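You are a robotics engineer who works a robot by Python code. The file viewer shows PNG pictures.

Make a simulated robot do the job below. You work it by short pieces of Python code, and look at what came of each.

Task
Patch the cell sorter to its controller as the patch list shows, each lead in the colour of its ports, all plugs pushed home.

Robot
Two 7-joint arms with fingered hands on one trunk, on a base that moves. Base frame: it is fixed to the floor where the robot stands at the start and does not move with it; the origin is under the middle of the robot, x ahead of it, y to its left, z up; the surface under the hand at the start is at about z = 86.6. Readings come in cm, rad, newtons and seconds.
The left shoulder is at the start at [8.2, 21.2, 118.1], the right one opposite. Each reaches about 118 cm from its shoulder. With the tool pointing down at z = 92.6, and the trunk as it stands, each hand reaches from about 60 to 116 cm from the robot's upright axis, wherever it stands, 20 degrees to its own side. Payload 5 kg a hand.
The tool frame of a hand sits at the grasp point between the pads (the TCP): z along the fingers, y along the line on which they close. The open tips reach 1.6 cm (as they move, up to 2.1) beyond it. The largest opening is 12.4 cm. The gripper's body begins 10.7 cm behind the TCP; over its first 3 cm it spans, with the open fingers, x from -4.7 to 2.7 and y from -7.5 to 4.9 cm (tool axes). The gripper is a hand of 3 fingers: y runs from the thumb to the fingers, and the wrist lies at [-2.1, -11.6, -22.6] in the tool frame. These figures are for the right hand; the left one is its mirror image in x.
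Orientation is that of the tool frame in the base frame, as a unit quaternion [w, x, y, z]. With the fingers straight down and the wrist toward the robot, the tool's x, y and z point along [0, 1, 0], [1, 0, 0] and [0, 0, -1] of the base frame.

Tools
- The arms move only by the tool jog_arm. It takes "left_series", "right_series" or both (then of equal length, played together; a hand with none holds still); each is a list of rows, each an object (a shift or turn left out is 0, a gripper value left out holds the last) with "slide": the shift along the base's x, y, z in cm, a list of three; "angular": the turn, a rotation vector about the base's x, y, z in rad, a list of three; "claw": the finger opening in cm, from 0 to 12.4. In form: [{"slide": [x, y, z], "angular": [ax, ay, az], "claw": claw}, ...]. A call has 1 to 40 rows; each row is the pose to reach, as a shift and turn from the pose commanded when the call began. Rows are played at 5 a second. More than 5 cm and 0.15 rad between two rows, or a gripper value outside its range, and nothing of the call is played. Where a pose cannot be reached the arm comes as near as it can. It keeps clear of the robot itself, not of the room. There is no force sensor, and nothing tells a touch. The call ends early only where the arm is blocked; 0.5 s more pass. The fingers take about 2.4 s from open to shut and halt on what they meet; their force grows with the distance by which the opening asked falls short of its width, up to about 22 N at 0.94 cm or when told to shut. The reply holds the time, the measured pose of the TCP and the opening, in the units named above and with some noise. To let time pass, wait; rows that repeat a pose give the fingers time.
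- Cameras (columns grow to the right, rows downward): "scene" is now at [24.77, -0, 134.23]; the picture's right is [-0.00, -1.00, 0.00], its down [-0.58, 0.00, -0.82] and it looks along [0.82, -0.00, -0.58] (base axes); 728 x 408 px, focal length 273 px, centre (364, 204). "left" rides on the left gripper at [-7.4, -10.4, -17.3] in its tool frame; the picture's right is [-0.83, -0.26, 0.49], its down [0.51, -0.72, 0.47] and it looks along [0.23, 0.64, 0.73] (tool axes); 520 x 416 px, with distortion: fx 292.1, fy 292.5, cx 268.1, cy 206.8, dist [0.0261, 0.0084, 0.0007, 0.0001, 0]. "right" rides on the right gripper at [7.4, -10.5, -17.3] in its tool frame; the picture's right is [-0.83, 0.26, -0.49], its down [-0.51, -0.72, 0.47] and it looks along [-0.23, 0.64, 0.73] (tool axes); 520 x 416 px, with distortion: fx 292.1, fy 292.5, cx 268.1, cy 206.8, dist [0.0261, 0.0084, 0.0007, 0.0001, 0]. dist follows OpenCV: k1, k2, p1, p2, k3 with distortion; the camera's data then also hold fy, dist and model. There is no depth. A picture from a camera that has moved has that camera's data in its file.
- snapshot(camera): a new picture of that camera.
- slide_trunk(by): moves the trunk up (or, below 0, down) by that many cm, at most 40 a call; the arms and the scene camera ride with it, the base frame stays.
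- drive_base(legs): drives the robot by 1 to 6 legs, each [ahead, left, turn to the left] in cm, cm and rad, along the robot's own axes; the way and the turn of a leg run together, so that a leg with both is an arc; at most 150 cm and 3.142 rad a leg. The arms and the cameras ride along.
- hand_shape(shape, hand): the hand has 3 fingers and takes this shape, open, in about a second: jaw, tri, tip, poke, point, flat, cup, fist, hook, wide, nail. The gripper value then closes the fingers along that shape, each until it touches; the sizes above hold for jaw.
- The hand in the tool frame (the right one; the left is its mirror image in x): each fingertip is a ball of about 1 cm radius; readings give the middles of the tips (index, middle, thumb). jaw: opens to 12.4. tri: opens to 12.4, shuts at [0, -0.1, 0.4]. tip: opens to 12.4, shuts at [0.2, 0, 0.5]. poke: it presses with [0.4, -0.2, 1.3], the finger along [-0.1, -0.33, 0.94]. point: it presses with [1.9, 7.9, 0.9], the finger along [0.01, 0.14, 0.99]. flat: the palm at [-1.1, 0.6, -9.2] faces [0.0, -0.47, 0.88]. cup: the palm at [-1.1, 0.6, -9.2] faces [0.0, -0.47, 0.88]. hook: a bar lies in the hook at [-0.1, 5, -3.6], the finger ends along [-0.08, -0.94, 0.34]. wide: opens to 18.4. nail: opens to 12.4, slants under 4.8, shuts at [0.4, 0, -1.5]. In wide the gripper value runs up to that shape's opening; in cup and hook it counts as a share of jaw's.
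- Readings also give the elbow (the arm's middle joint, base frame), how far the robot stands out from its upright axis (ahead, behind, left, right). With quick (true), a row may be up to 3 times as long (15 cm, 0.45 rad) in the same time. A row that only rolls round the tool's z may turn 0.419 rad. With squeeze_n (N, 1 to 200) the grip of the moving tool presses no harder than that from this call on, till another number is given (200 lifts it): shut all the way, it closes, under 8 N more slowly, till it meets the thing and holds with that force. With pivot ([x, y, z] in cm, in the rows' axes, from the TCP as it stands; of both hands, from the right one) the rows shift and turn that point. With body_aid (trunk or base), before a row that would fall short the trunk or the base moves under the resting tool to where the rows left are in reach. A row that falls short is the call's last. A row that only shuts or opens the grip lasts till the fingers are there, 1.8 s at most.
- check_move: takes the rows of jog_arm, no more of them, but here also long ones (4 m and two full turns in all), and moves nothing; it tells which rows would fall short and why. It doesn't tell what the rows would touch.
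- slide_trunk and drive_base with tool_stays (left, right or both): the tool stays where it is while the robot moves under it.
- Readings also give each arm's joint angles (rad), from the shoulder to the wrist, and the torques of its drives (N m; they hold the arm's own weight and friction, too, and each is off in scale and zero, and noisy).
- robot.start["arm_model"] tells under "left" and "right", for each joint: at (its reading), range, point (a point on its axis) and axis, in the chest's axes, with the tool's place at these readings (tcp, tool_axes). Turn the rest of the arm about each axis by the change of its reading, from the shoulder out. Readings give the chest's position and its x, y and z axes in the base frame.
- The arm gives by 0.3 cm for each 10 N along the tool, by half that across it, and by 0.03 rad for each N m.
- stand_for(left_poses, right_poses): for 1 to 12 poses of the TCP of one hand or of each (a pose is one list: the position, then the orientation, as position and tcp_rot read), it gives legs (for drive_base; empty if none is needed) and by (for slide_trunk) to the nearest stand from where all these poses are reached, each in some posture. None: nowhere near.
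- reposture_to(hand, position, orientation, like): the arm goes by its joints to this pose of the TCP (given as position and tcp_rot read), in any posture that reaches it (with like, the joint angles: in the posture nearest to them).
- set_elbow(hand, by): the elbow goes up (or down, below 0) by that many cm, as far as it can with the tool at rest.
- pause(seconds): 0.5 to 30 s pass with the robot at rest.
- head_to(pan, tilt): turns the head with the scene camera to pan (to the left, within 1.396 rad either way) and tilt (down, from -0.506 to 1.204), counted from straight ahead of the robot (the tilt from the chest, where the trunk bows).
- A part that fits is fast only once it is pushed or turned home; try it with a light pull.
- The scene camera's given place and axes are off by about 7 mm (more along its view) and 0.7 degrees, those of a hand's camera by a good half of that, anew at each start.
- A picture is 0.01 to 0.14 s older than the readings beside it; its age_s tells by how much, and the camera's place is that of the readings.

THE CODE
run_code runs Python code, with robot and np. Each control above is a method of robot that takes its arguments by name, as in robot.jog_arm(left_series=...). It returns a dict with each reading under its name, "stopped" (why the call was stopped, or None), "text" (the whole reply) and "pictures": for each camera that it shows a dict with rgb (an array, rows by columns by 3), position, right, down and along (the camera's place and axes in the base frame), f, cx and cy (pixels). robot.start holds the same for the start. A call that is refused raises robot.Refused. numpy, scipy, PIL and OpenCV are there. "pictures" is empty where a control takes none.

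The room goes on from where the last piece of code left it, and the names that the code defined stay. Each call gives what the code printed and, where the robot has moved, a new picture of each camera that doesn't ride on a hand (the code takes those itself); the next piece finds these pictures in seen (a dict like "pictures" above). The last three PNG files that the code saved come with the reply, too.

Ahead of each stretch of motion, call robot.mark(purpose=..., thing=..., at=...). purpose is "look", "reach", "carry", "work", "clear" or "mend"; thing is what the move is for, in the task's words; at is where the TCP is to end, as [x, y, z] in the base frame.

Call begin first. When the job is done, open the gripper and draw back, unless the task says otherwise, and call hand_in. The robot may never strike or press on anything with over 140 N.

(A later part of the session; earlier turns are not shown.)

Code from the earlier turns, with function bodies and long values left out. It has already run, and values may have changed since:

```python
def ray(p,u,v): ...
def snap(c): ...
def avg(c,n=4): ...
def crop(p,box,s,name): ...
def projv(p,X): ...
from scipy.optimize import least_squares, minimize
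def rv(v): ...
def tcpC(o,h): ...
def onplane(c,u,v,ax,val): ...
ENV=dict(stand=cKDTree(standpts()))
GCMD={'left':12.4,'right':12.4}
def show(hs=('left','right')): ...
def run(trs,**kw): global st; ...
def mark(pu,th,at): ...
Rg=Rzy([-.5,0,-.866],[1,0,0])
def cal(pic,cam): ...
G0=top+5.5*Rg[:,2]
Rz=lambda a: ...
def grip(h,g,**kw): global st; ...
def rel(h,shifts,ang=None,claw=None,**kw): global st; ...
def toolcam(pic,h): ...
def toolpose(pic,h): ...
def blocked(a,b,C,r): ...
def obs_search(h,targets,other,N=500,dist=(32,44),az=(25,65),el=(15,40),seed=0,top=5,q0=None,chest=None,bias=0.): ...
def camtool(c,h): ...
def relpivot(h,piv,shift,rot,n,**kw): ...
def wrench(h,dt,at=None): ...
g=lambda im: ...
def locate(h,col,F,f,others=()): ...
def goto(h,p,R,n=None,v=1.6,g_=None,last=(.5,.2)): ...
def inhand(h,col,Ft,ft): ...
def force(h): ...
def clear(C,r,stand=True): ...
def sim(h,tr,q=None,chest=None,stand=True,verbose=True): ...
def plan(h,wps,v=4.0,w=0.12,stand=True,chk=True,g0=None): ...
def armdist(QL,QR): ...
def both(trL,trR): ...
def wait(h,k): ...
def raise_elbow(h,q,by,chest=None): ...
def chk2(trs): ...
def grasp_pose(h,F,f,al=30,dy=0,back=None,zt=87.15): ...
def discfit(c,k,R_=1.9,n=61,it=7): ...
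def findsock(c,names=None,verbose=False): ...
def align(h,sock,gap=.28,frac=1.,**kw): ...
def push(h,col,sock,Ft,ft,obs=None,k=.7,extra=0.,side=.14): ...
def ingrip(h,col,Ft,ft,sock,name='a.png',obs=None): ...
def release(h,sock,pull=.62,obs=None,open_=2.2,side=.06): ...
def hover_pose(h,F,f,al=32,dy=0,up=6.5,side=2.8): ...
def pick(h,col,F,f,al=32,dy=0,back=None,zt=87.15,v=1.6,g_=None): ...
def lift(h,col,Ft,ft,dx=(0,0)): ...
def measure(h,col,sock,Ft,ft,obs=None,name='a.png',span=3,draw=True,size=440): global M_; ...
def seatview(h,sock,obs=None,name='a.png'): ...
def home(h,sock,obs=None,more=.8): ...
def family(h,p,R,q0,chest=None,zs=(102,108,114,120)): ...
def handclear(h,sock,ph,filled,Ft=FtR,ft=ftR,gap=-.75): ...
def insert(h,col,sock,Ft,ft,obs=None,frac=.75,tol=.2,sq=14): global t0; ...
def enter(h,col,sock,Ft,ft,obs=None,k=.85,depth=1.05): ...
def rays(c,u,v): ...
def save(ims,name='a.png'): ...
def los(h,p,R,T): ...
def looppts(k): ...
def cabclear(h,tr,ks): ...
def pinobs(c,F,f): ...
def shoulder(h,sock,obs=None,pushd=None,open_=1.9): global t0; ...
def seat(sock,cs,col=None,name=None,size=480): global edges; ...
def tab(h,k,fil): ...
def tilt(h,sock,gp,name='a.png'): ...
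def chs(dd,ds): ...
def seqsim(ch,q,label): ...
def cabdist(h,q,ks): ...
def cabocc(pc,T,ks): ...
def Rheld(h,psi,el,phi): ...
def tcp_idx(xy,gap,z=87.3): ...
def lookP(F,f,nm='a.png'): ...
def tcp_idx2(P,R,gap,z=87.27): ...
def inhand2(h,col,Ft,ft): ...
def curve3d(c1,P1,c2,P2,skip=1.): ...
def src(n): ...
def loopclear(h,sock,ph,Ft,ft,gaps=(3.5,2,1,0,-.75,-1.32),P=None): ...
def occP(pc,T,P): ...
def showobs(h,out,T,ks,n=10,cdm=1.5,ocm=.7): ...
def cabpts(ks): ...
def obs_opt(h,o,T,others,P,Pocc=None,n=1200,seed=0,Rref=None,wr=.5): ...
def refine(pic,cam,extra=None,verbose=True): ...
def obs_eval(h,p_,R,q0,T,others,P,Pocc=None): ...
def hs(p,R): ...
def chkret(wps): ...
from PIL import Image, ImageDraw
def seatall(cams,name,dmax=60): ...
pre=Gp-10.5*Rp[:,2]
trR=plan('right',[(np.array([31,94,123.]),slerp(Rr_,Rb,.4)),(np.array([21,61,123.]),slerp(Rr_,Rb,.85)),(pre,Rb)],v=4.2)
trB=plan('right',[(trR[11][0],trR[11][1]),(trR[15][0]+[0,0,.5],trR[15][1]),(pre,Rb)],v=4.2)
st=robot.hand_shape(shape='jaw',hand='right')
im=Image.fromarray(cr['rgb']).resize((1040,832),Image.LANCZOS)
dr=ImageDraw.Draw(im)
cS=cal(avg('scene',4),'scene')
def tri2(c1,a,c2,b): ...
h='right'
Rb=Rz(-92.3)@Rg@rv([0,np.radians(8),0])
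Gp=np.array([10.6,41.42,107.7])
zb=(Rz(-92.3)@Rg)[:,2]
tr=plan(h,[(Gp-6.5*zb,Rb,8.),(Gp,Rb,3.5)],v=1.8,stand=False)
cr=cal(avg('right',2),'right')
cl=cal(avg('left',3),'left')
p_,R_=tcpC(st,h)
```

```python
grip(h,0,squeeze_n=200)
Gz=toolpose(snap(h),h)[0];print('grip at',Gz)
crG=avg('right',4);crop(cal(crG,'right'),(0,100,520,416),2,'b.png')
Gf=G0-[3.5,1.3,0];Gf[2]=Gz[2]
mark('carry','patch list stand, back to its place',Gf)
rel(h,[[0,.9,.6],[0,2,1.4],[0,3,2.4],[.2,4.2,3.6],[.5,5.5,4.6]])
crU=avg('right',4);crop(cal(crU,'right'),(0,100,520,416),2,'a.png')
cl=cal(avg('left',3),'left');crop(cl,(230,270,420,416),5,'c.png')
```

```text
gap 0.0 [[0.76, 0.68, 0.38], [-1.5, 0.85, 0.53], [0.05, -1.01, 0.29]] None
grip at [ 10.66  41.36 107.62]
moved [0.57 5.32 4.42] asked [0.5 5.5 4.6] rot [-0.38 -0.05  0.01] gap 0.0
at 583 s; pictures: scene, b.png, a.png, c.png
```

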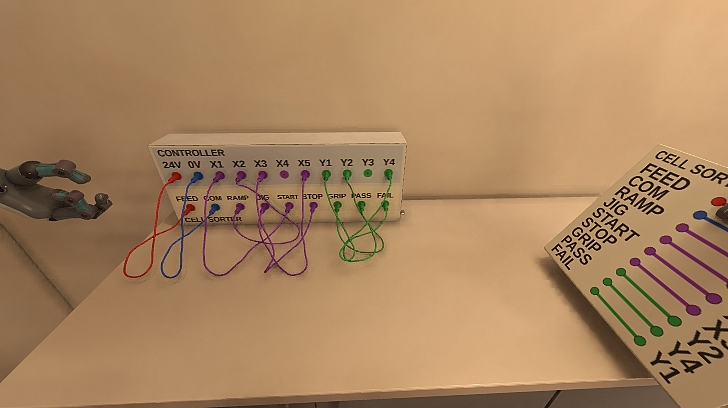

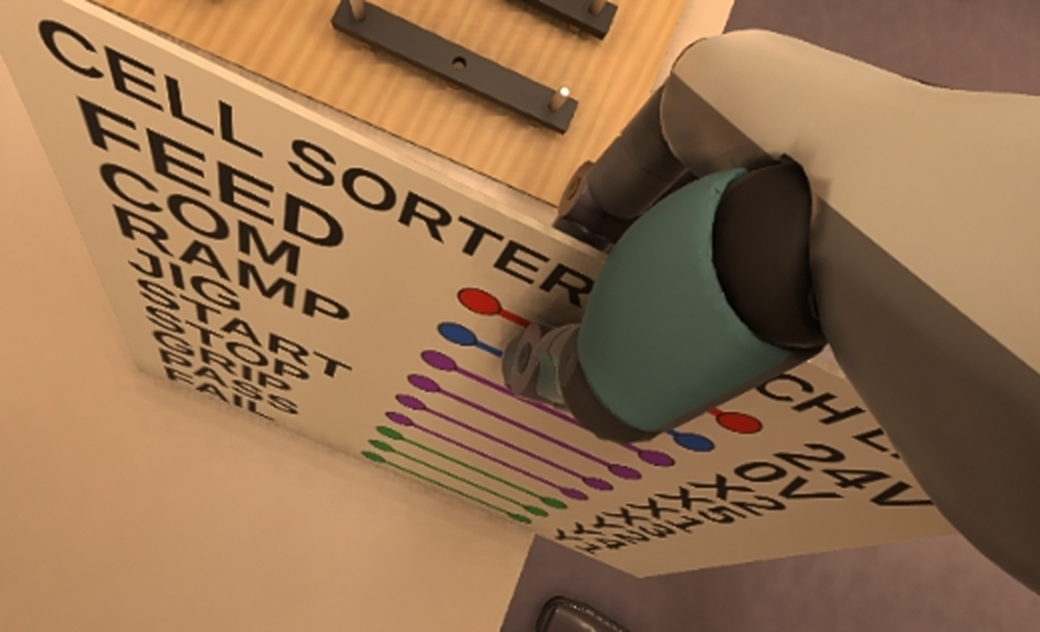

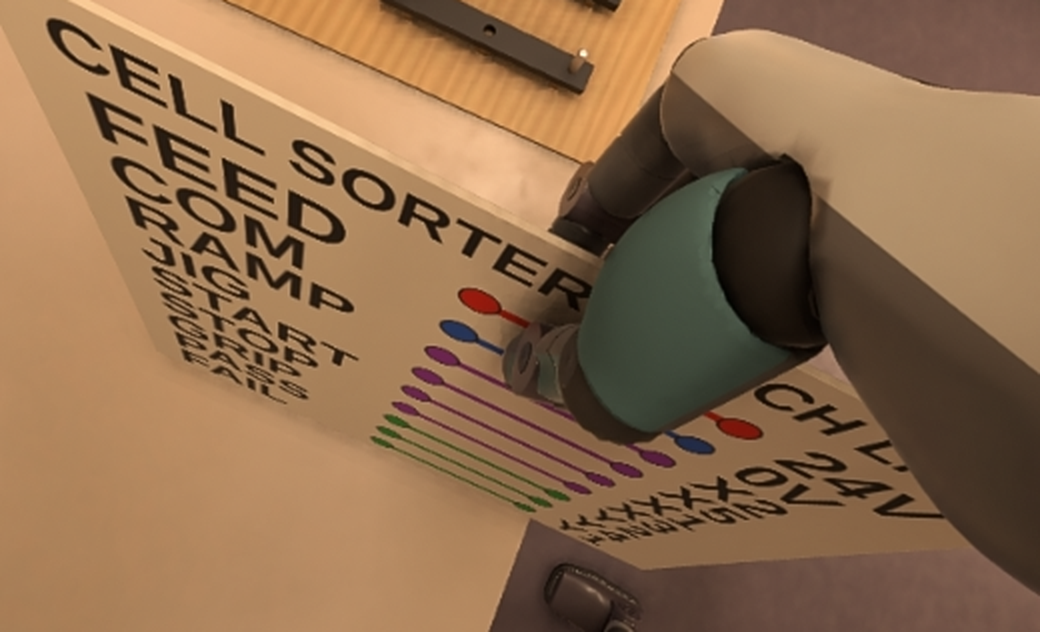

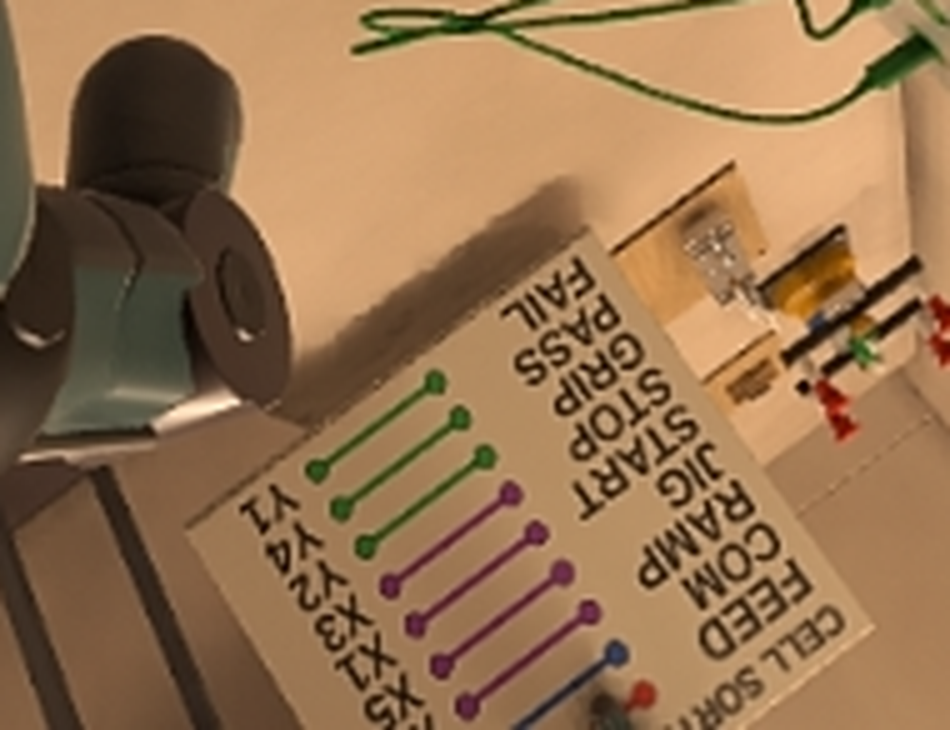

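```python
import cv2
tG=toolcam(crG,h);RS0=Rz(-92.3)@Rg;cG=cal(crG,h);pG,RG=camtool(cG,h)
nT=RG.T@RS0[:,1];oT=RG.T@(Gp-.2*RS0[:,1]-pG)
def gray(p):return cv2.cvtColor(np.clip(p['rgb'],0,255).astype(np.uint8),cv2.COLOR_RGB2GRAY)
mask=np.zeros((416,520),np.uint8)
cv2.fillPoly(mask,[(np.array([(30,15),(440,190),(500,290),(490,400),(640,455),(800,400),(900,470),(900,520),(640,565),(150,365)])/2+[0,100]).astype(np.int32)],255)
P0=cv2.goodFeaturesToTrack(gray(crG),200,.03,5,mask=mask)
X0=[]
for u,v in P0[:,0]:
    o,d=ray(tG,u,v);X0.append(o+d*((oT-o)@nT)/(d@nT))
X0=np.array(X0)
# stand corners at rest (frame of the upright stand), in the tool frame
top=np.array([10.5,38.7,112.55]);Y=Rz(-92.3)
COR={k:RG.T@(top+Y@np.array(v)-pG) for k,v in dict(FL=(-15,18.1,-26.25),FR=(-15,-18.1,-26.25),BL=(3.1,18.1,-26.25),BR=(3.1,-18.1,-26.25),top=(0,0,0)).items()}
def standpose(pic=None,guess=None):
    pic=pic or avg(h,4);c=cal(pic,h);p,R=camtool(c,h);tc_=toolcam(pic,h)
    m=np.zeros(6) if guess is None else guess
    for it in range(3):
        U=projv(tc_,X0@rv(m[3:]).T+m[:3]).astype(np.float32);Hh=cv2.findHomography(P0[:,0],U)[0]
        Wp=cv2.warpPerspective(gray(crG),Hh,(520,416));Uw=cv2.perspectiveTransform(P0,Hh)
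        P1,ok,er=cv2.calcOpticalFlowPyrLK(Wp,gray(pic),Uw,None,winSize=(15,15),maxLevel=2);ok=ok[:,0]>0
        r=least_squares(lambda m:np.r_[(projv(tc_,X0[ok]@rv(m[3:]).T+m[:3])-P1[ok,0]).ravel(),m[:3]/1.],m,loss='cauchy',f_scale=.5);m=r.x
    Cw={k:p+R@(rv(m[3:])@v+m[:3]) for k,v in COR.items()}
    print('slip',m[:3],'rot',m[3:]*57.3,'med res %.2f'%np.median(abs(r.fun)),{k:v.round(2).tolist() for k,v in Cw.items()});return m,Cw
standpose(crG);m_,Cw=standpose(crU)
Rf=Rg@rv([0,np.radians(8),0]);G1=Gf+[-9.5,0,0]
p_,R_=tcpC(st,h)
tr=plan(h,[(np.array([13,60,112.3]),Rz(18)@Rb),(np.array([16,84,112.3]),Rz(66)@Rb),(G1+[-.3,-4,4],Rz(-3)@Rf),(G1+[0,0,2.4],Rf)],v=3,w=.085,stand=False)
both(wait('left',len(tr)),tr)
Cs=np.array([[x[0]+x[1]@(rv(m_[3:])@v+m_[:3]) for v in COR.values()] for x in tr]);print('corner range',Cs.min((0,1)),Cs.max((0,1)));print(Cs[::4,2].round(1).tolist());print(Cs[::4,3].round(1).tolist());print(Cs[-1])
```

```text
slip [ 0. -0. -0.] rot [-0.  0. -0.] med res 0.00 {'FL': [29.19, 52.96, 86.3], 'FR': [-6.98, 54.41, 86.3], 'BL': [28.46, 34.88, 86.3], 'BR': [-7.71, 36.33, 86.3], 'top': [10.5, 38.7, 112.55]}
slip [-0.02 -0.03 -0.01] rot [-2.55 -0.25  1.08] med res 0.05 {'FL': [29.7, 57.14, 90.1], 'FR': [-6.43, 59.32, 90.63], 'BL': [28.62, 39.09, 90.92], 'BR': [-7.51, 41.28, 91.45], 'top': [11.2, 44.43, 117.26]}
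right rows 22 err 0.000 lim 0.13 q [ 2.3   0.55 -1.44  1.8  -1.45  1.6  -1.83] elbow [  3.  60. 126.] {}
  check: every row is in reach
arms (45.0, 21, 'tIP', 'cam')
corner range [-7.97 40.9  87.88] [ 32.59 123.4  117.37]
[[28.9, 40.9, 90.8], [31.8, 57.9, 91.0], [32.5, 75.3, 91.0], [30.9, 91.5, 91.0], [28.9, 107.8, 90.8], [26.6, 121.8, 89.3]]
[[-7.3, 41.9, 91.3], [-3.3, 48.8, 91.6], [3.0, 54.3, 91.6], [10.7, 61.4, 91.6], [19.0, 72.9, 91.5], [25.4, 85.6, 89.9]]
[[  8.33 123.4   87.88]
 [  7.64  87.21  88.53]
 [ 26.41 123.07  88.68]
 [ 25.72  86.88  89.33]
 [ 21.82 105.52 115.09]]
at 583 s; pictures: scene
```

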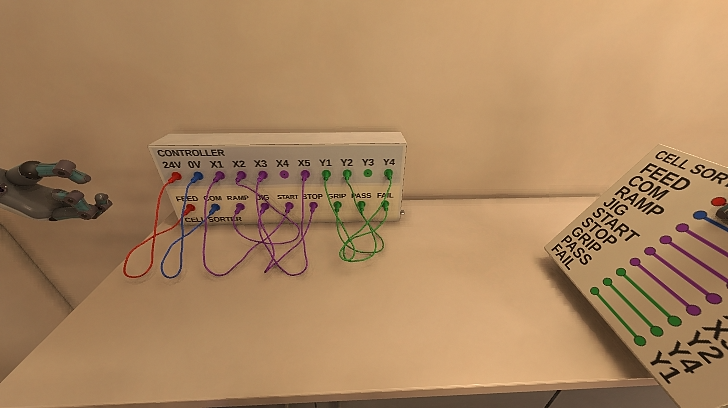

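```python
def handfor(m,topC,yaw=0):
    Rm_=rv(m[3:]);R=Rz(yaw)@(Rm_@RG.T@Y).T;return np.array(topC)-R@(Rm_@COR['top']+m[:3]),R
T1=np.array([35.15-13.5,105.6,112.55])
p1,R1=handfor(m_,T1+[0,0,1.5]);pm,Rm=handfor(m_,T1+[-1.5,-5,3.6],-4)
tr=plan(h,[(np.array([12,60,112.3]),Rz(18)@Rb),(np.array([13,84,112.]),Rz(66)@Rb),(pm,Rm),(p1,R1)],v=3,w=.085,stand=False)
Cs=np.array([[x[0]+x[1]@(rv(m_[3:])@v+m_[:3]) for v in COR.values()] for x in tr]);print('corner range',Cs.min((0,1)),Cs.max((0,1)));print(Cs[::2,2].round(1).tolist())
run({h:tr})
m_,Cw=standpose(guess=m_)
cl=cal(avg('left',3),'left');crop(cl,(180,130,420,380),4,'c.png')
crop(cal(avg('right',2),'right'),(0,0,520,416),2,'a.png')
```

```text
right rows 22 err 0.000 lim 0.13 q [ 2.28  0.55 -1.45  1.79 -1.42  1.59 -1.86] elbow [  3.  60. 126.] {}
  check: every row is in reach
corner range [-9.47 40.94 87.8 ] [ 31.04 123.7  117.37]
[[28.8, 40.9, 90.8], [30.0, 49.2, 90.9], [30.8, 58.3, 91.0], [31.0, 67.3, 90.9], [30.6, 75.8, 90.9], [29.5, 84.0, 90.8], [28.0, 92.2, 90.7], [26.4, 100.4, 90.6], [25.5, 108.8, 90.4], [24.8, 116.7, 90.0], [24.7, 122.5, 88.4]]
right miss [0.08 0.06 0.37] rot [ 0.04  0.31 -0.13]
right p [ 19.09 105.73 109.47] z [-0.54  0.15 -0.83] x [0.06 0.99 0.14] gap 0.0 q [ 2.34  0.55 -1.52  1.79 -1.37  1.54 -1.87] elb [  2.93  60.63 127.92]
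slip [-0.01 -0.06 -0.02] rot [-5.13 -1.07  1.51] med res 0.05 {'FL': [7.49, 123.48, 87.35], 'FR': [7.34, 87.29, 88.03], 'BL': [25.58, 123.42, 88.01], 'BR': [25.43, 87.23, 88.69], 'top': [21.45, 105.83, 114.47]}
at 588 s; pictures: scene, c.png, a.png
```

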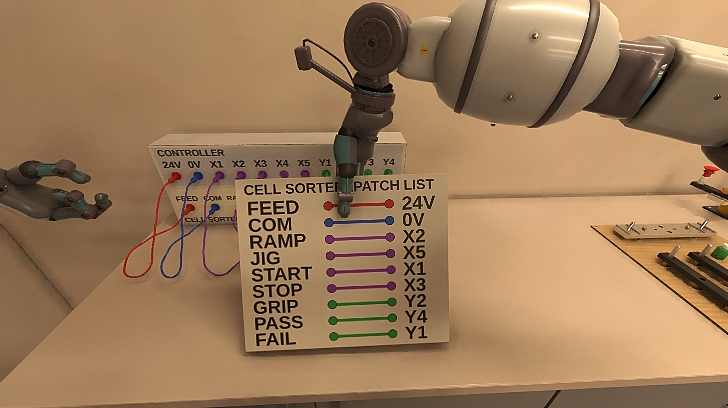

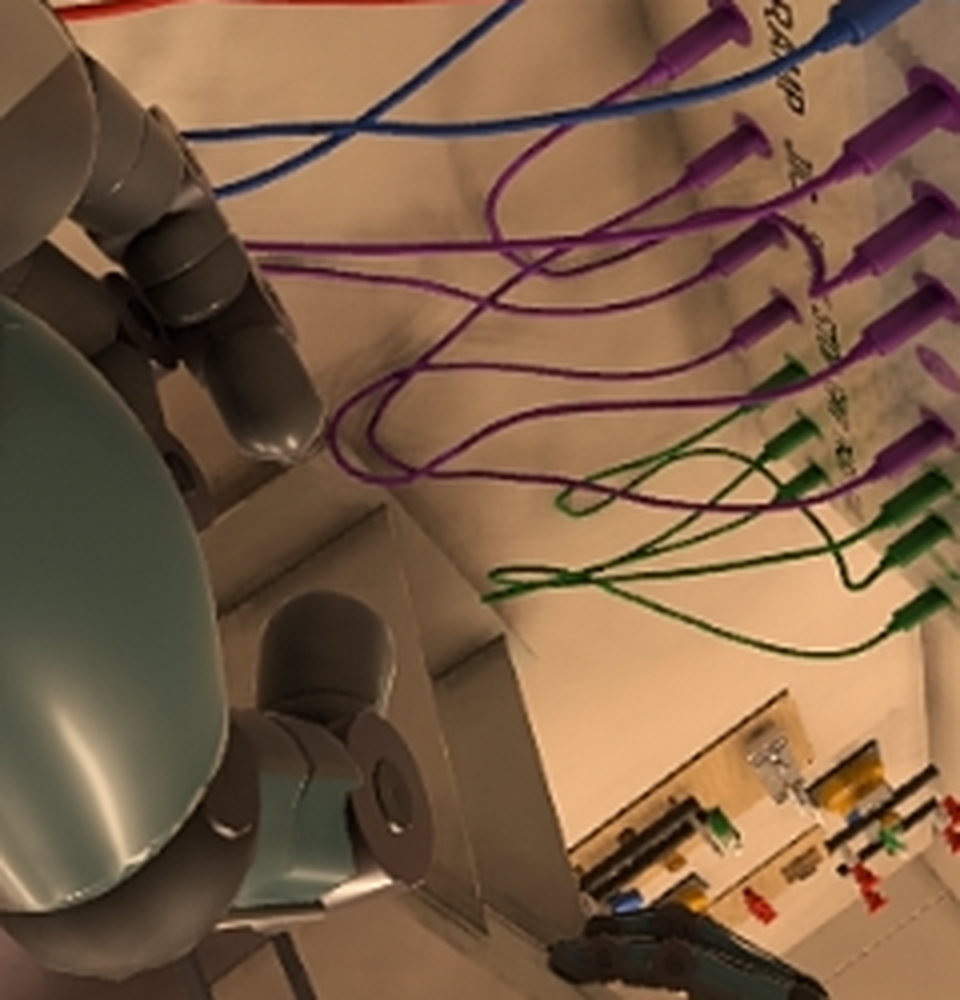

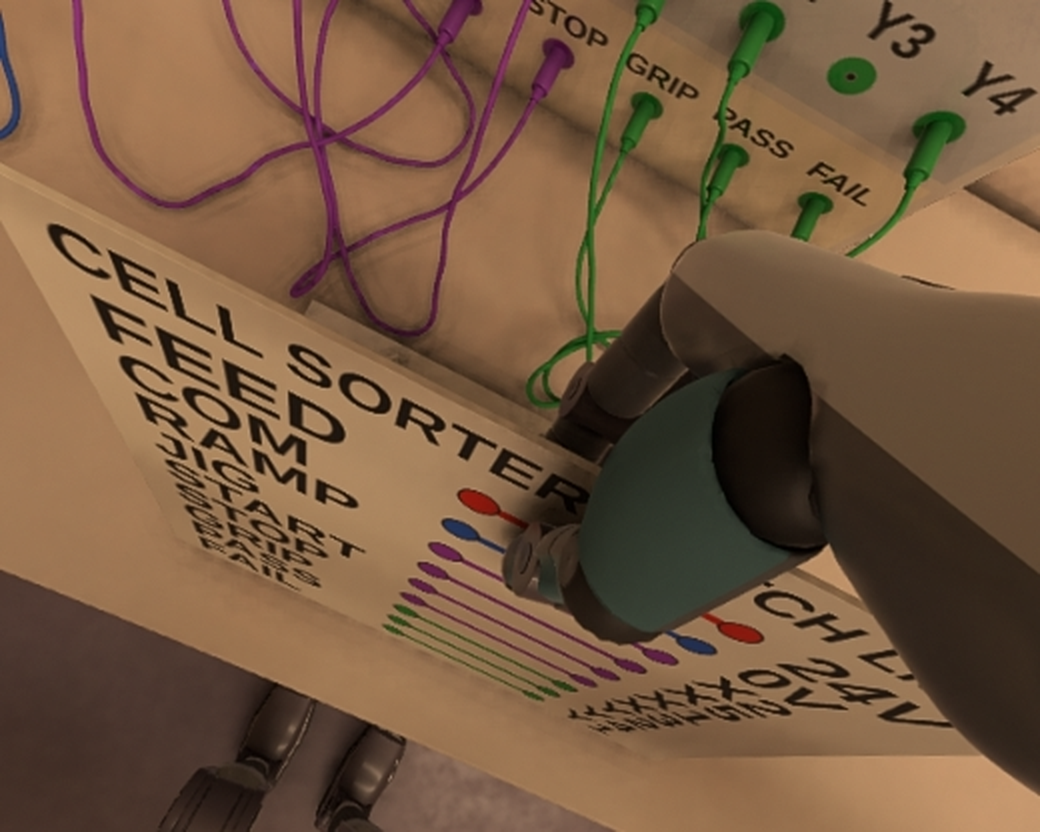

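```python
rel(h,[[-.3,-.05,-.7],[-.5,-.1,-1.3],[-.55,-.15,-1.7]])
m_,Cw=standpose(guess=m_)
cl=cal(avg('left',3),'left');crop(cl,(220,200,340,320),8,'c.png')
```

```text
moved [-0.62 -0.11 -1.86] asked [-0.55 -0.15 -1.7 ] rot [0.05 0.13 0.03] gap 0.0  
slip [-0.02 -0.05 -0.03] rot [-3.3  -0.09  1.12] med res 0.07 {'FL': [6.43, 123.79, 86.4], 'FR': [6.2, 87.59, 86.36], 'BL': [24.53, 123.67, 86.48], 'BR': [24.3, 87.47, 86.45], 'top': [21.2, 105.57, 112.7]}
at 589 s; pictures: scene, c.png
```

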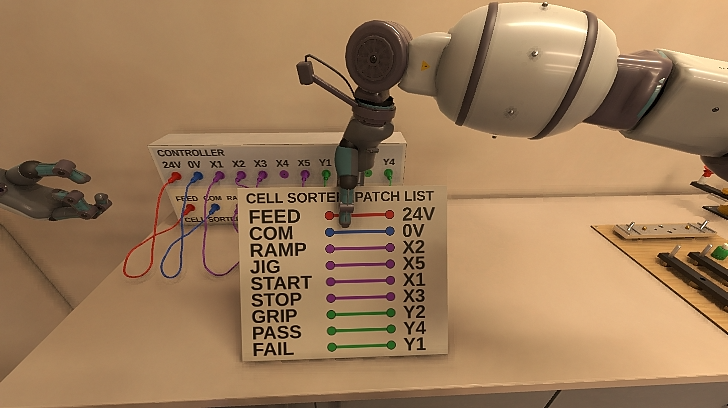

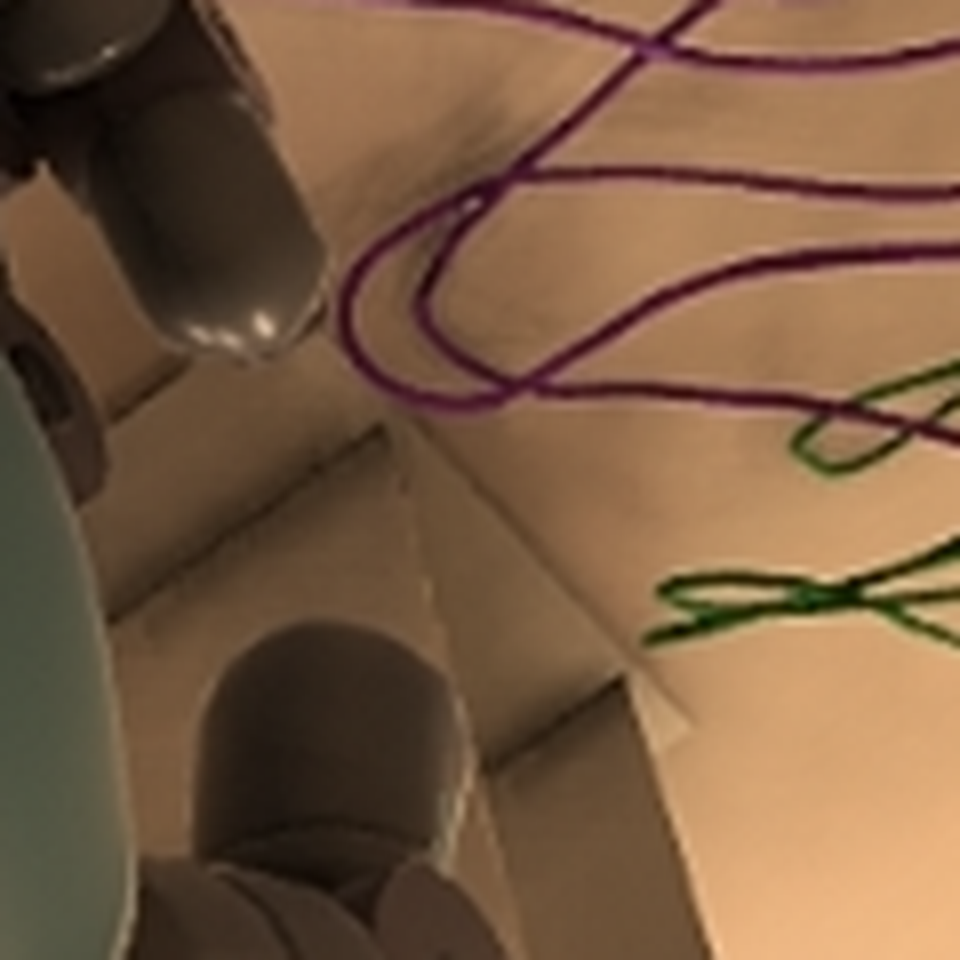

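```python
rel(h,[[.7,0,.06],[1.9,0,.1],[3.2,0,.1],[4.5,0,.1],[5.5,0,.1]])
m_,Cw=standpose(guess=m_)
cl=cal(avg('left',3),'left');crop(cl,(220,140,420,340),5,'c.png')
crop(cal(avg('right',2),'right'),(0,0,520,300),2,'a.png')
```

```text
moved [5.54 0.07 0.06] asked [5.5 0.  0.1] rot [-0.07  0.14  0.03] gap 0.0  
slip [-0.02 -0.05 -0.02] rot [-2.99 -0.86  0.47] med res 0.05 {'FL': [11.42, 123.33, 86.39], 'FR': [11.93, 87.14, 86.56], 'BL': [29.52, 123.58, 86.39], 'BR': [30.03, 87.39, 86.56], 'top': [26.68, 105.56, 112.72]}
at 591 s; pictures: scene, c.png, a.png
```

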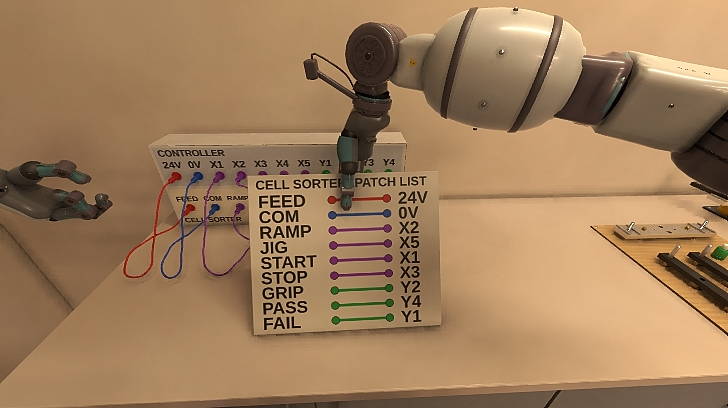

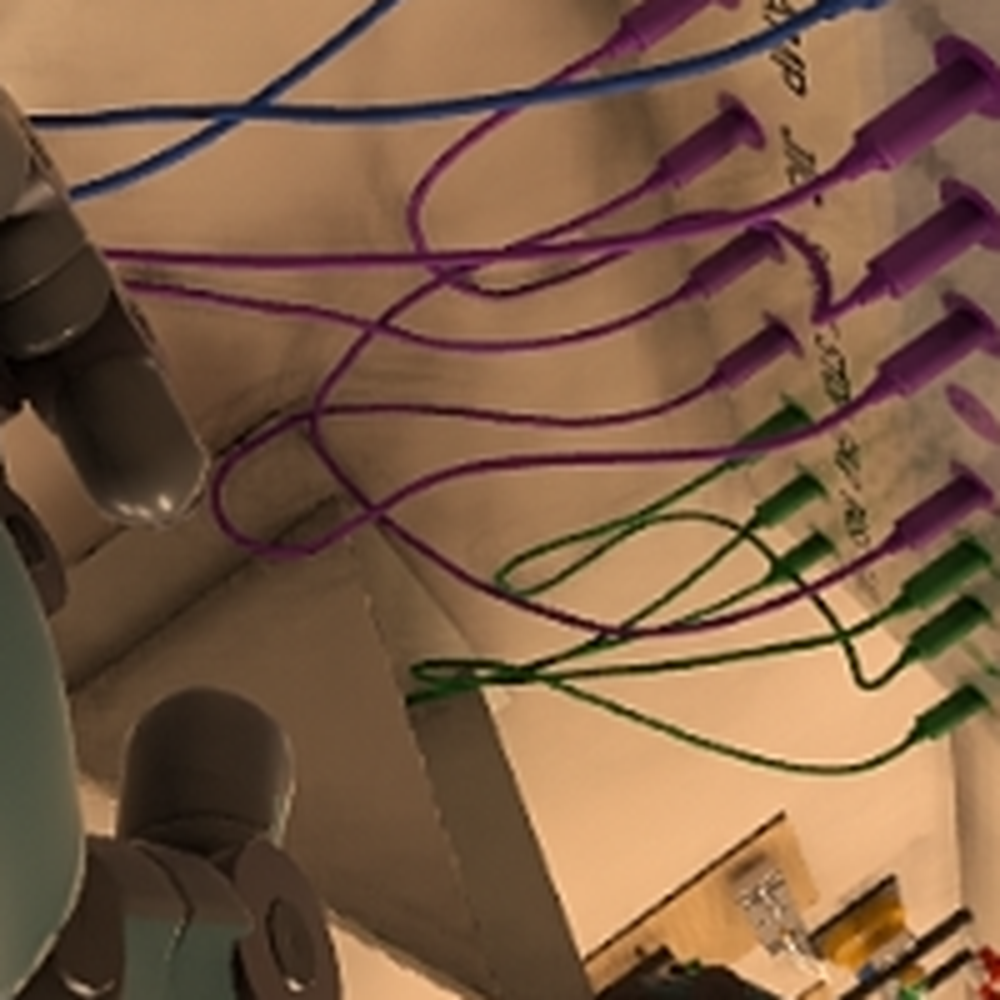

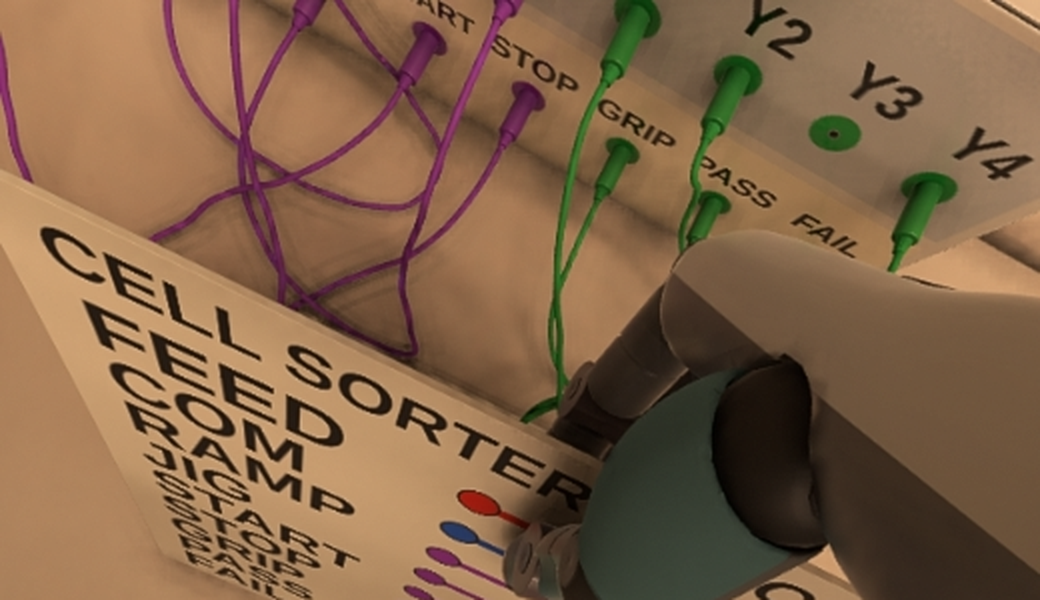

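```python
rel(h,[[.8,0,0],[2.1,0,0],[3.4,0,0],[4.5,0,0],[5.1,0,0],[5.2,0,-.15]])
m_,Cw=standpose(guess=m_)
cl=cal(avg('left',3),'left');crop(cl,(220,140,420,340),5,'c.png')
crop(cal(avg('right',2),'right'),(0,0,520,300),2,'a.png')
print(Cw['top']-[35.15,106.85,112.5])
```

```text
moved [5.14 0.02 0.15] asked [ 5.2   0.   -0.15] rot [-0.04 -0.23  0.11] gap 0.0  
slip [-0.02 -0.05 -0.02] rot [-2.84 -0.77  0.28] med res 0.05 {'FL': [16.46, 123.35, 86.49], 'FR': [17.06, 87.16, 86.53], 'BL': [34.55, 123.66, 86.47], 'BR': [35.16, 87.46, 86.52], 'top': [31.78, 105.54, 112.75]}
[-3.37 -1.31  0.25]
at 592 s; pictures: scene, c.png, a.png
```

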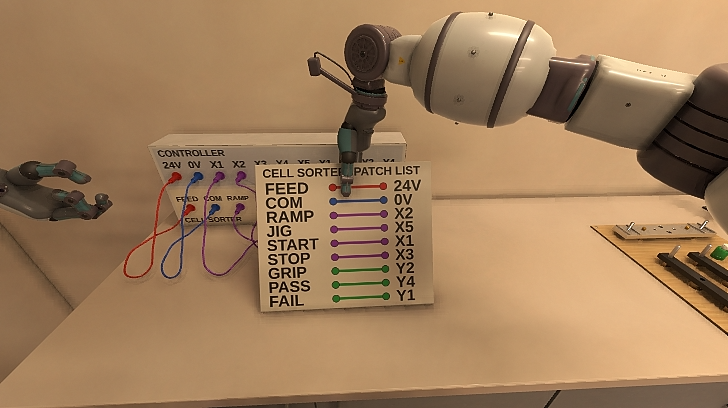

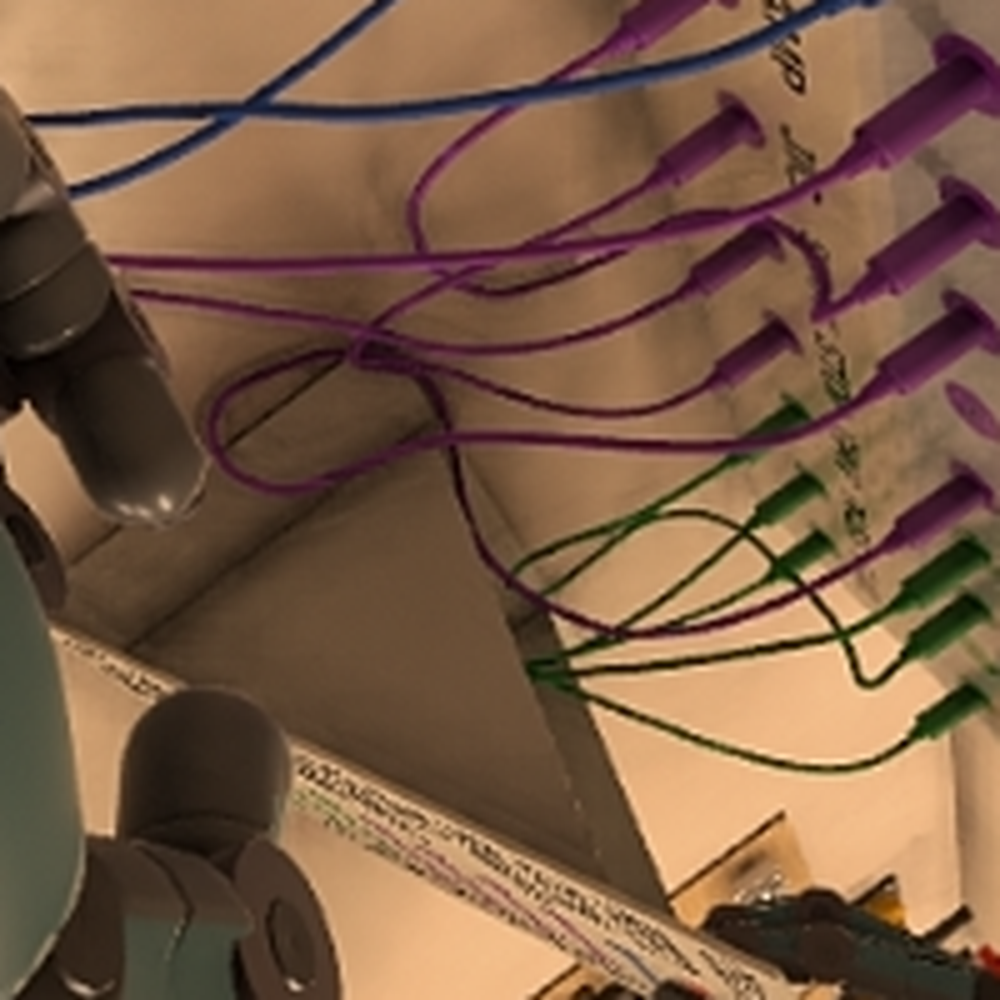

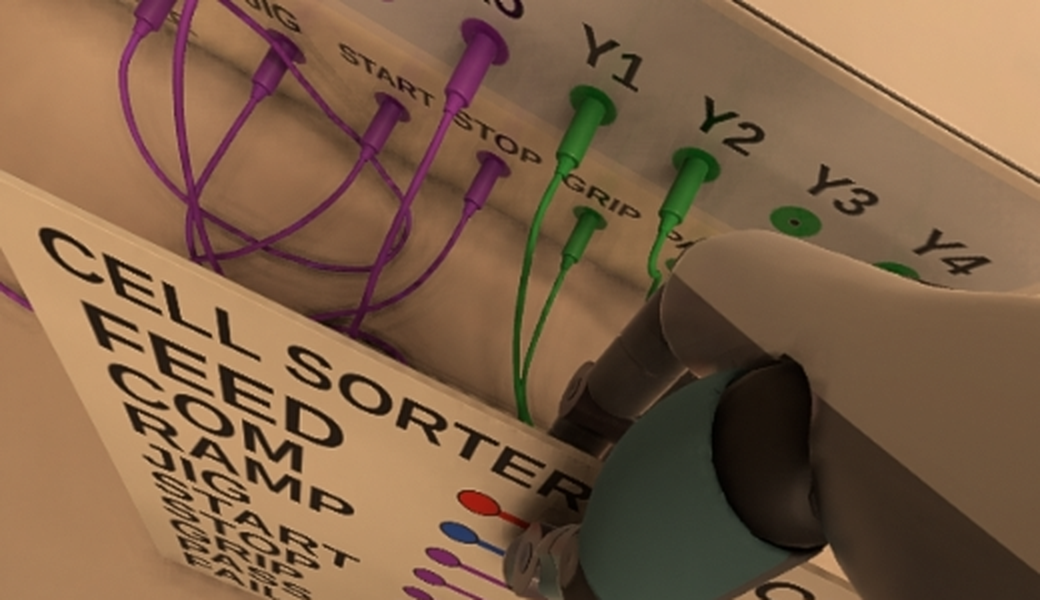

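```python
mark('clear','patch list stand',np.array([18,92,124.]))
grip(h,4.5)
m_,Cw=standpose(guess=m_);print(Cw['top']-[35.15,106.85,112.5])
p_,R_=tcpC(st,h);zb=Rg[:,2]
tr=plan(h,[(p_-6*zb,R_,5.),(p_-11.5*zb,R_,6.5),(np.array([24,103,122.]),R_,8.),(np.array([14,88,122.]),Rz(-12)@R_,10.)],v=3,stand=False)
both(wait('left',len(tr)),tr)
```

```text
gap 4.08 [[0.87, 3.33, 0.49], [-1.62, 3.18, 0.42], [0.07, -3.33, 0.41]] None
slip [-0.03 -0.07  0.05] rot [-2.85 -0.63  0.22] med res 0.06 {'FL': [16.42, 123.43, 86.48], 'FR': [16.97, 87.23, 86.43], 'BL': [34.51, 123.7, 86.47], 'BR': [35.07, 87.51, 86.42], 'top': [31.71, 105.52, 112.69]}
[-3.44 -1.33  0.19]
right rows 17 err 0.000 lim 0.26 q [ 2.5   0.88 -1.43  1.88 -1.22  1.75 -1.84] elbow [ -9.  48. 131.] {}
  check: every row is in reach
arms (44.7, 0, 'tIP', 'cam')
at 598 s; pictures: scene
```

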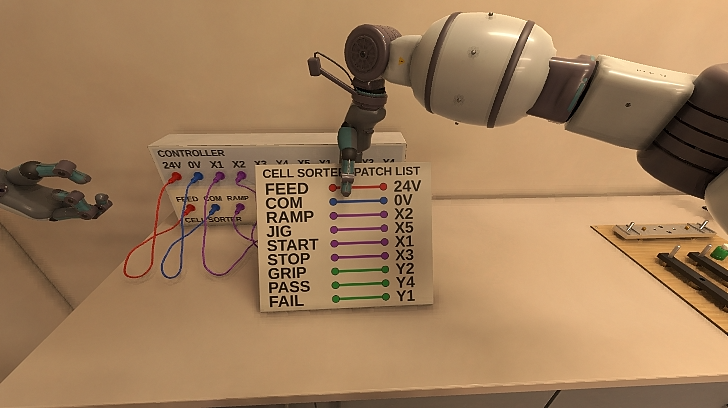

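```python
tr=plan(h,[(p_-6*zb,R_,5.),(p_-12*zb,R_,7.)],v=2.6,stand=False)
run({h:tr})
cr=refine(avg('right',8),'right');cl=refine(avg('left',6),'left')
print('right');seatall([cr],'a.png',70);print('left');seatall([cl],'b.png',66)
crop(cr,(0,0,520,416),2,'c.png')
```

```text
right rows 5 err 0.000 lim 0.34 q [ 2.39  0.32 -1.5   1.16 -1.35  1.67 -2.24] elbow [  6.  71. 131.] {}
  check: every row is in reach
right miss [ 0.02 -0.17 -0.32] rot [0.05 0.13 0.03]
right p [ 35.15 105.54 117.88] z [-0.54  0.15 -0.83] x [0.06 0.99 0.14] gap 6.85 q [ 2.4   0.32 -1.5   1.17 -1.35  1.67 -2.23] elb [  6.44  70.21 131.25]
right ['X4'] {'X2': 14, 'X3': 14, 'X5': 14, 'X1': 14, 'Y1': 14} shift [ 0.01 -0.05 -0.14] [ 0.02 -0.16  0.04]
left [] {'X2': 14, '0V': 12, '24V': 12, 'X1': 13, 'FEED': 13, 'COM': 14} shift [-0.    0.03 -0.03] [-0.02  0.02 -0.04]
right
X1 gap -0.07 rear edge pts 4
X2 gap -0.06 rear edge pts 4
X3 gap 0.33 rear edge pts 2
X5 gap 0.06 rear edge pts 3
Y1 gap 0.06 rear edge pts 3
Y2 gap 0.04 rear edge pts 2
Y4 gap 0.00 rear edge pts 0
COM gap -0.02 rear edge pts 4
RAMP gap -0.01 rear edge pts 4
JIG gap -0.04 rear edge pts 4
START gap 0.16 rear edge pts 4
STOP gap 0.05 rear edge pts 2
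GRIP gap 0.11 rear edge pts 2
PASS gap 0.00 rear edge pts 0
FAIL gap 0.00 rear edge pts 0
left
24V gap 0.10 rear edge pts 4
0V gap 0.06 rear edge pts 3
X1 gap 0.06 rear edge pts 3
X2 gap 0.06 rear edge pts 3
X3 gap 0.05 rear edge pts 2
X5 gap 0.03 rear edge pts 2
Y1 gap 0.02 rear edge pts 1
FEED gap 0.11 rear edge pts 4
COM gap 0.07 rear edge pts 3
RAMP gap 0.08 rear edge pts 2
JIG gap 0.20 rear edge pts 2
START gap 0.09 rear edge pts 1
STOP gap 0.02 rear edge pts 1
at 599 s; pictures: scene, a.png, b.png, c.png
```

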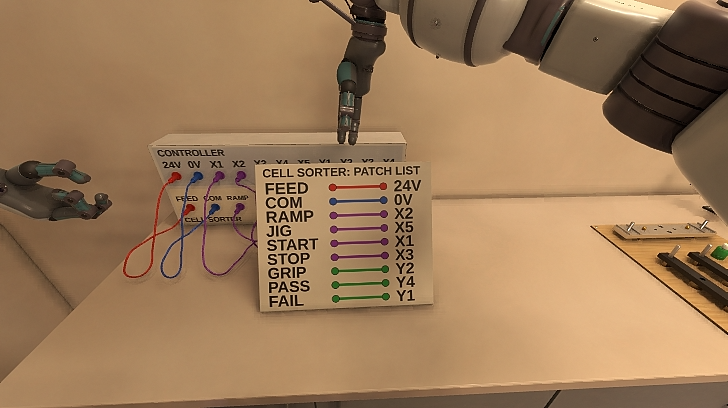

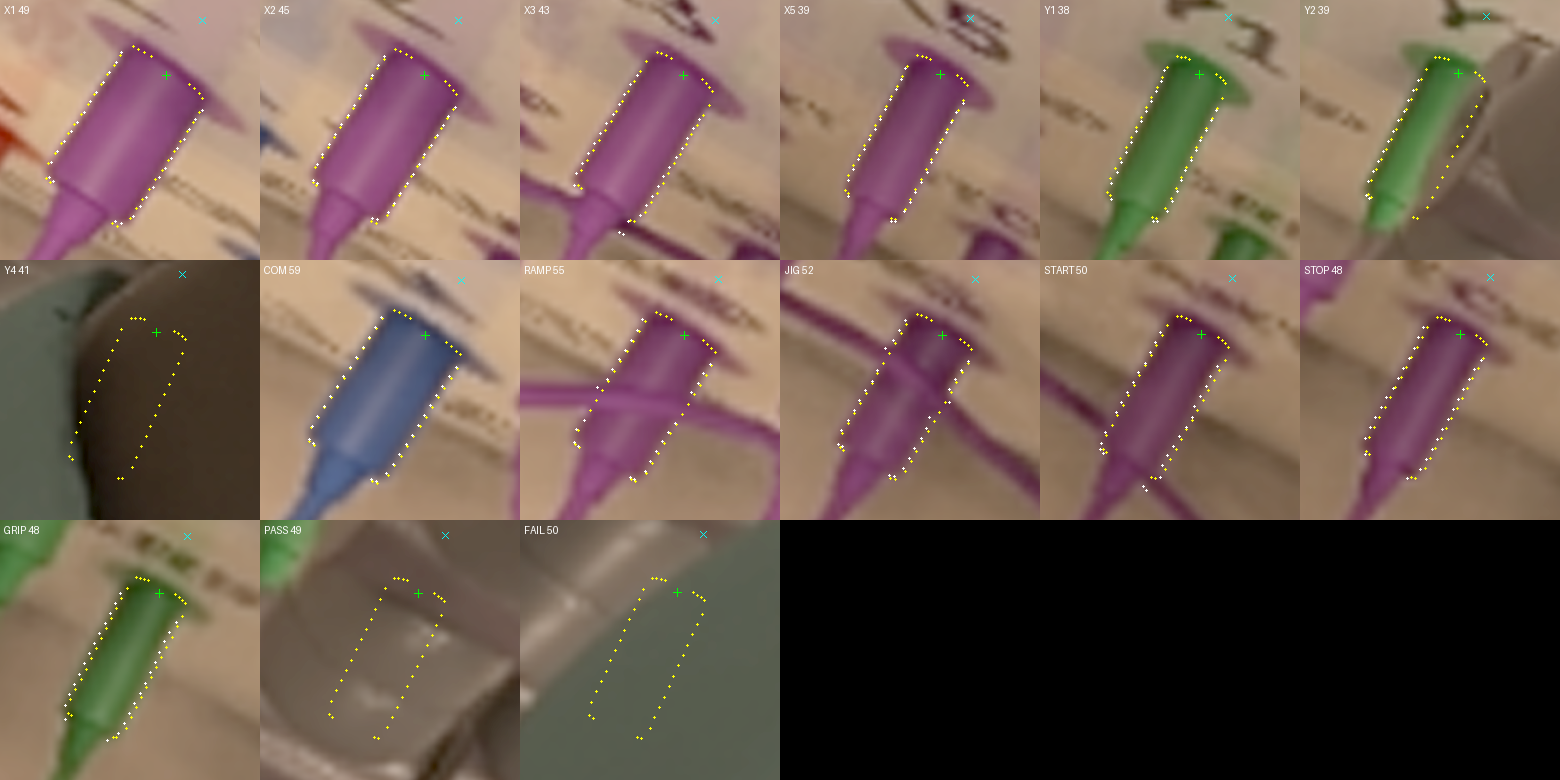

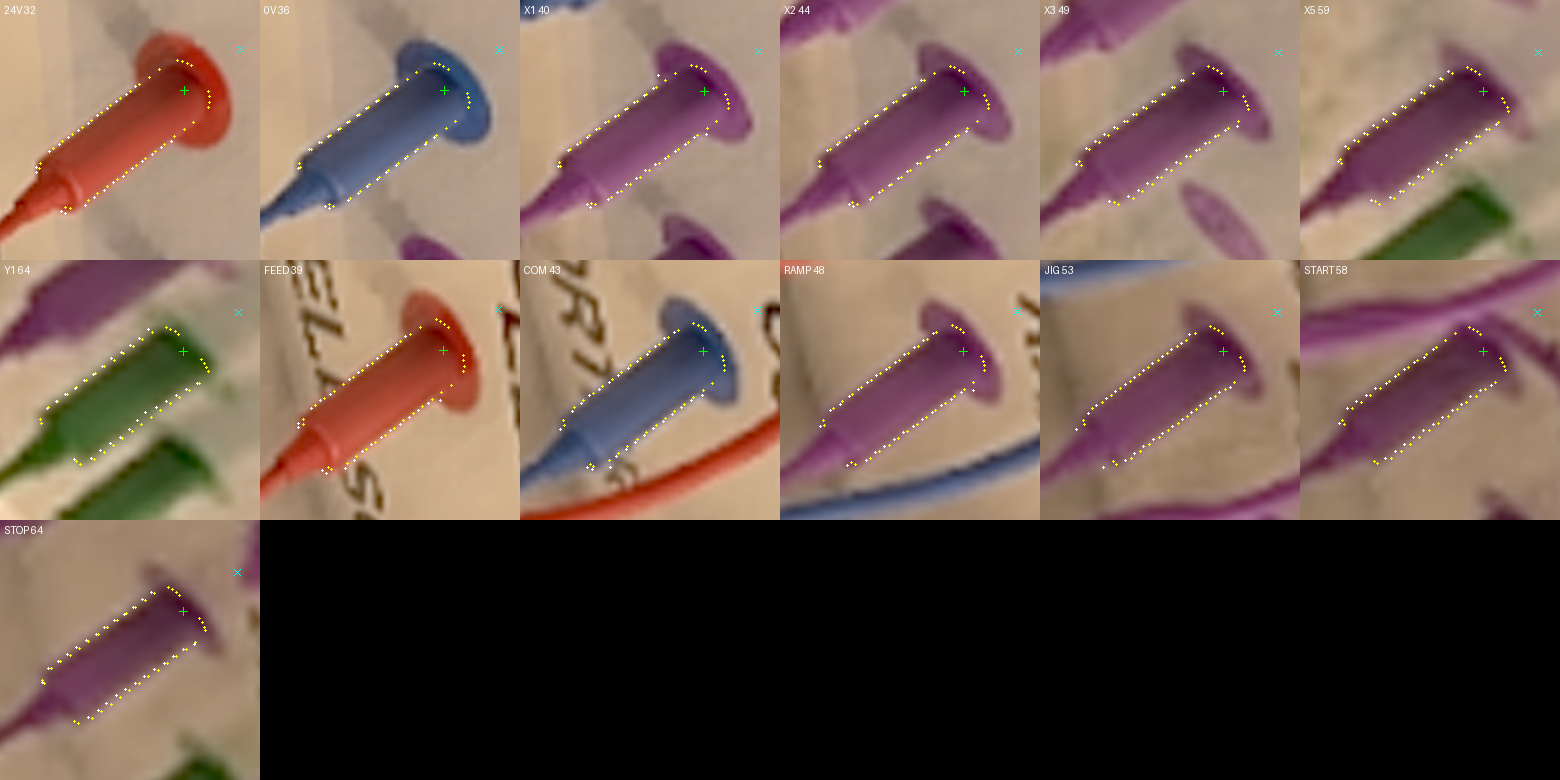

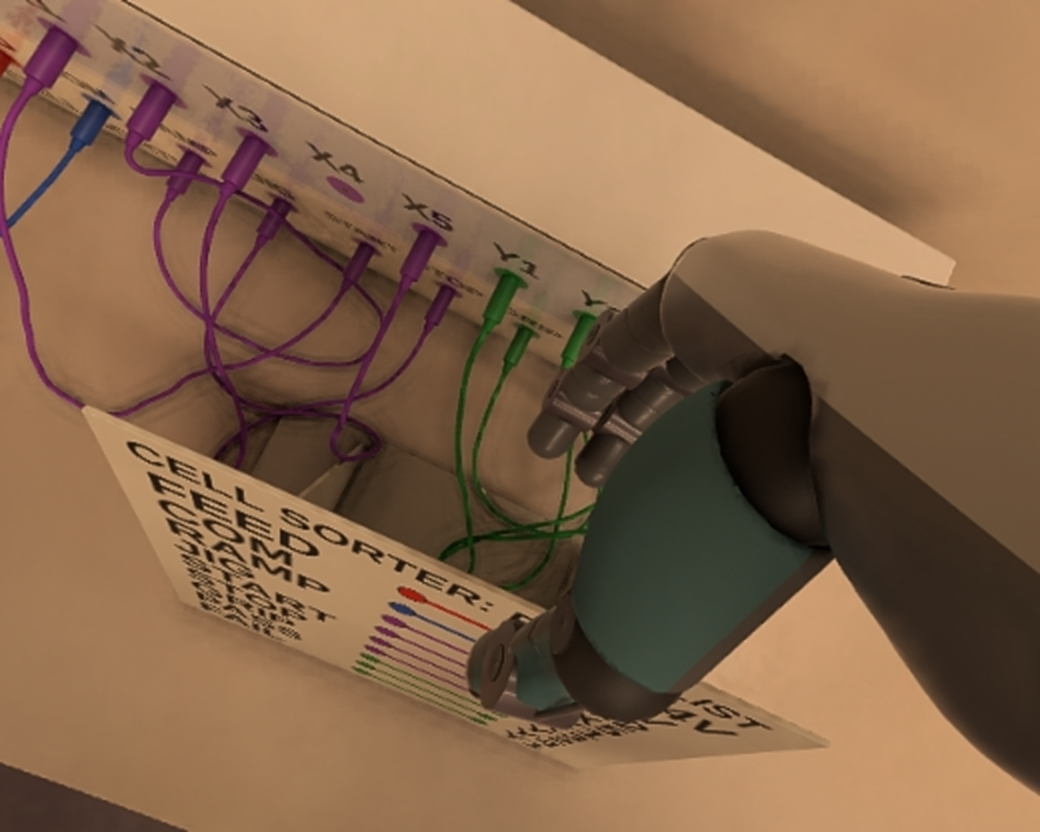

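```python
p_,R_=tcpC(st,'right');pl,Rl=tcpC(st,'left')
trR=plan('right',[(np.array([27,99,123.]),Rz(-4)@R_,9.5),(np.array([14,82,122.]),Rz(-14)@R_,12.)],v=3.6,stand=False)
trL=plan('left',[(np.array([13,153.,113]),Rl,9.)],v=2,stand=False)
mark('clear','both hands away from the panel',np.array([14,82,122.]))
run({'left':trL,'right':trR})
cS=cal(avg('scene',6),'scene');crop(cS,(110,110,480,340),4,'a.png')
c0=cal(robot.start['pictures']['scene'],'scene');print(c0['position'],cS['position'])
im=Image.fromarray(np.array(c0['rgb']).astype(np.uint8)).resize((1456,816),Image.LANCZOS);dr=ImageDraw.Draw(im)
for P,colr in(([(20,88.9,86.4),(20,124.8,86.4),(35.15,124.8,112.5),(35.15,88.9,112.5)],(0,255,255)),([(16.97,87.23,86.4),(16.42,123.43,86.4),(31.45,123.6,112.6),(32,87.45,112.6)],(255,255,0))):
    U=projv(c0,np.array(P,float))*2+.5;dr.line([tuple(u) for u in np.vstack([U,U[:1]])],fill=colr)
im.save('b.png')
cr=refine(avg('right',8),'right');seatall([cr],'c.png',66)
```

```text
right rows 10 err 0.000 lim 0.23 q [ 2.51  0.98 -1.44  1.87 -1.23  1.78 -1.91] elbow [-12.  45. 130.] {}
  check: every row is in reach
left rows 8 err 0.000 lim 0.26 q [ 1.74  1.74 -1.16  1.74  2.6  -1.32  1.51] elbow [-38. 174. 121.] {}
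  check: every row is in reach
left miss [-0.3  -0.06  0.06] rot [-0.  0.  0.]
right miss [-0.1   0.01 -0.15] rot [-0.24 -0.15 -0.21]
left p [ 12.7  152.94 113.06] z [ 0.11 -0.99  0.05] x [-0.97 -0.12 -0.22] gap 8.63 q [ 1.71  1.75 -1.14  1.75  2.61 -1.31  1.5 ] elb [-38.72 174.14 121.49]
right p [ 13.9   82.01 121.85] z [-0.49  0.27 -0.83] x [0.3  0.95 0.13] gap 11.73 q [ 2.52  0.98 -1.45  1.87 -1.23  1.78 -1.9 ] elb [-11.71  45.31 129.99]
[-24.07  -7.08 134.03] [-20.79 104.4  134.58]
right [] {} shift [0. 0. 0.] [0. 0. 0.]
GRIP gap -0.01 rear edge pts 4
PASS gap -0.10 rear edge pts 3
FAIL gap -0.10 rear edge pts 4
at 602 s; pictures: scene, a.png, b.png, c.png
```

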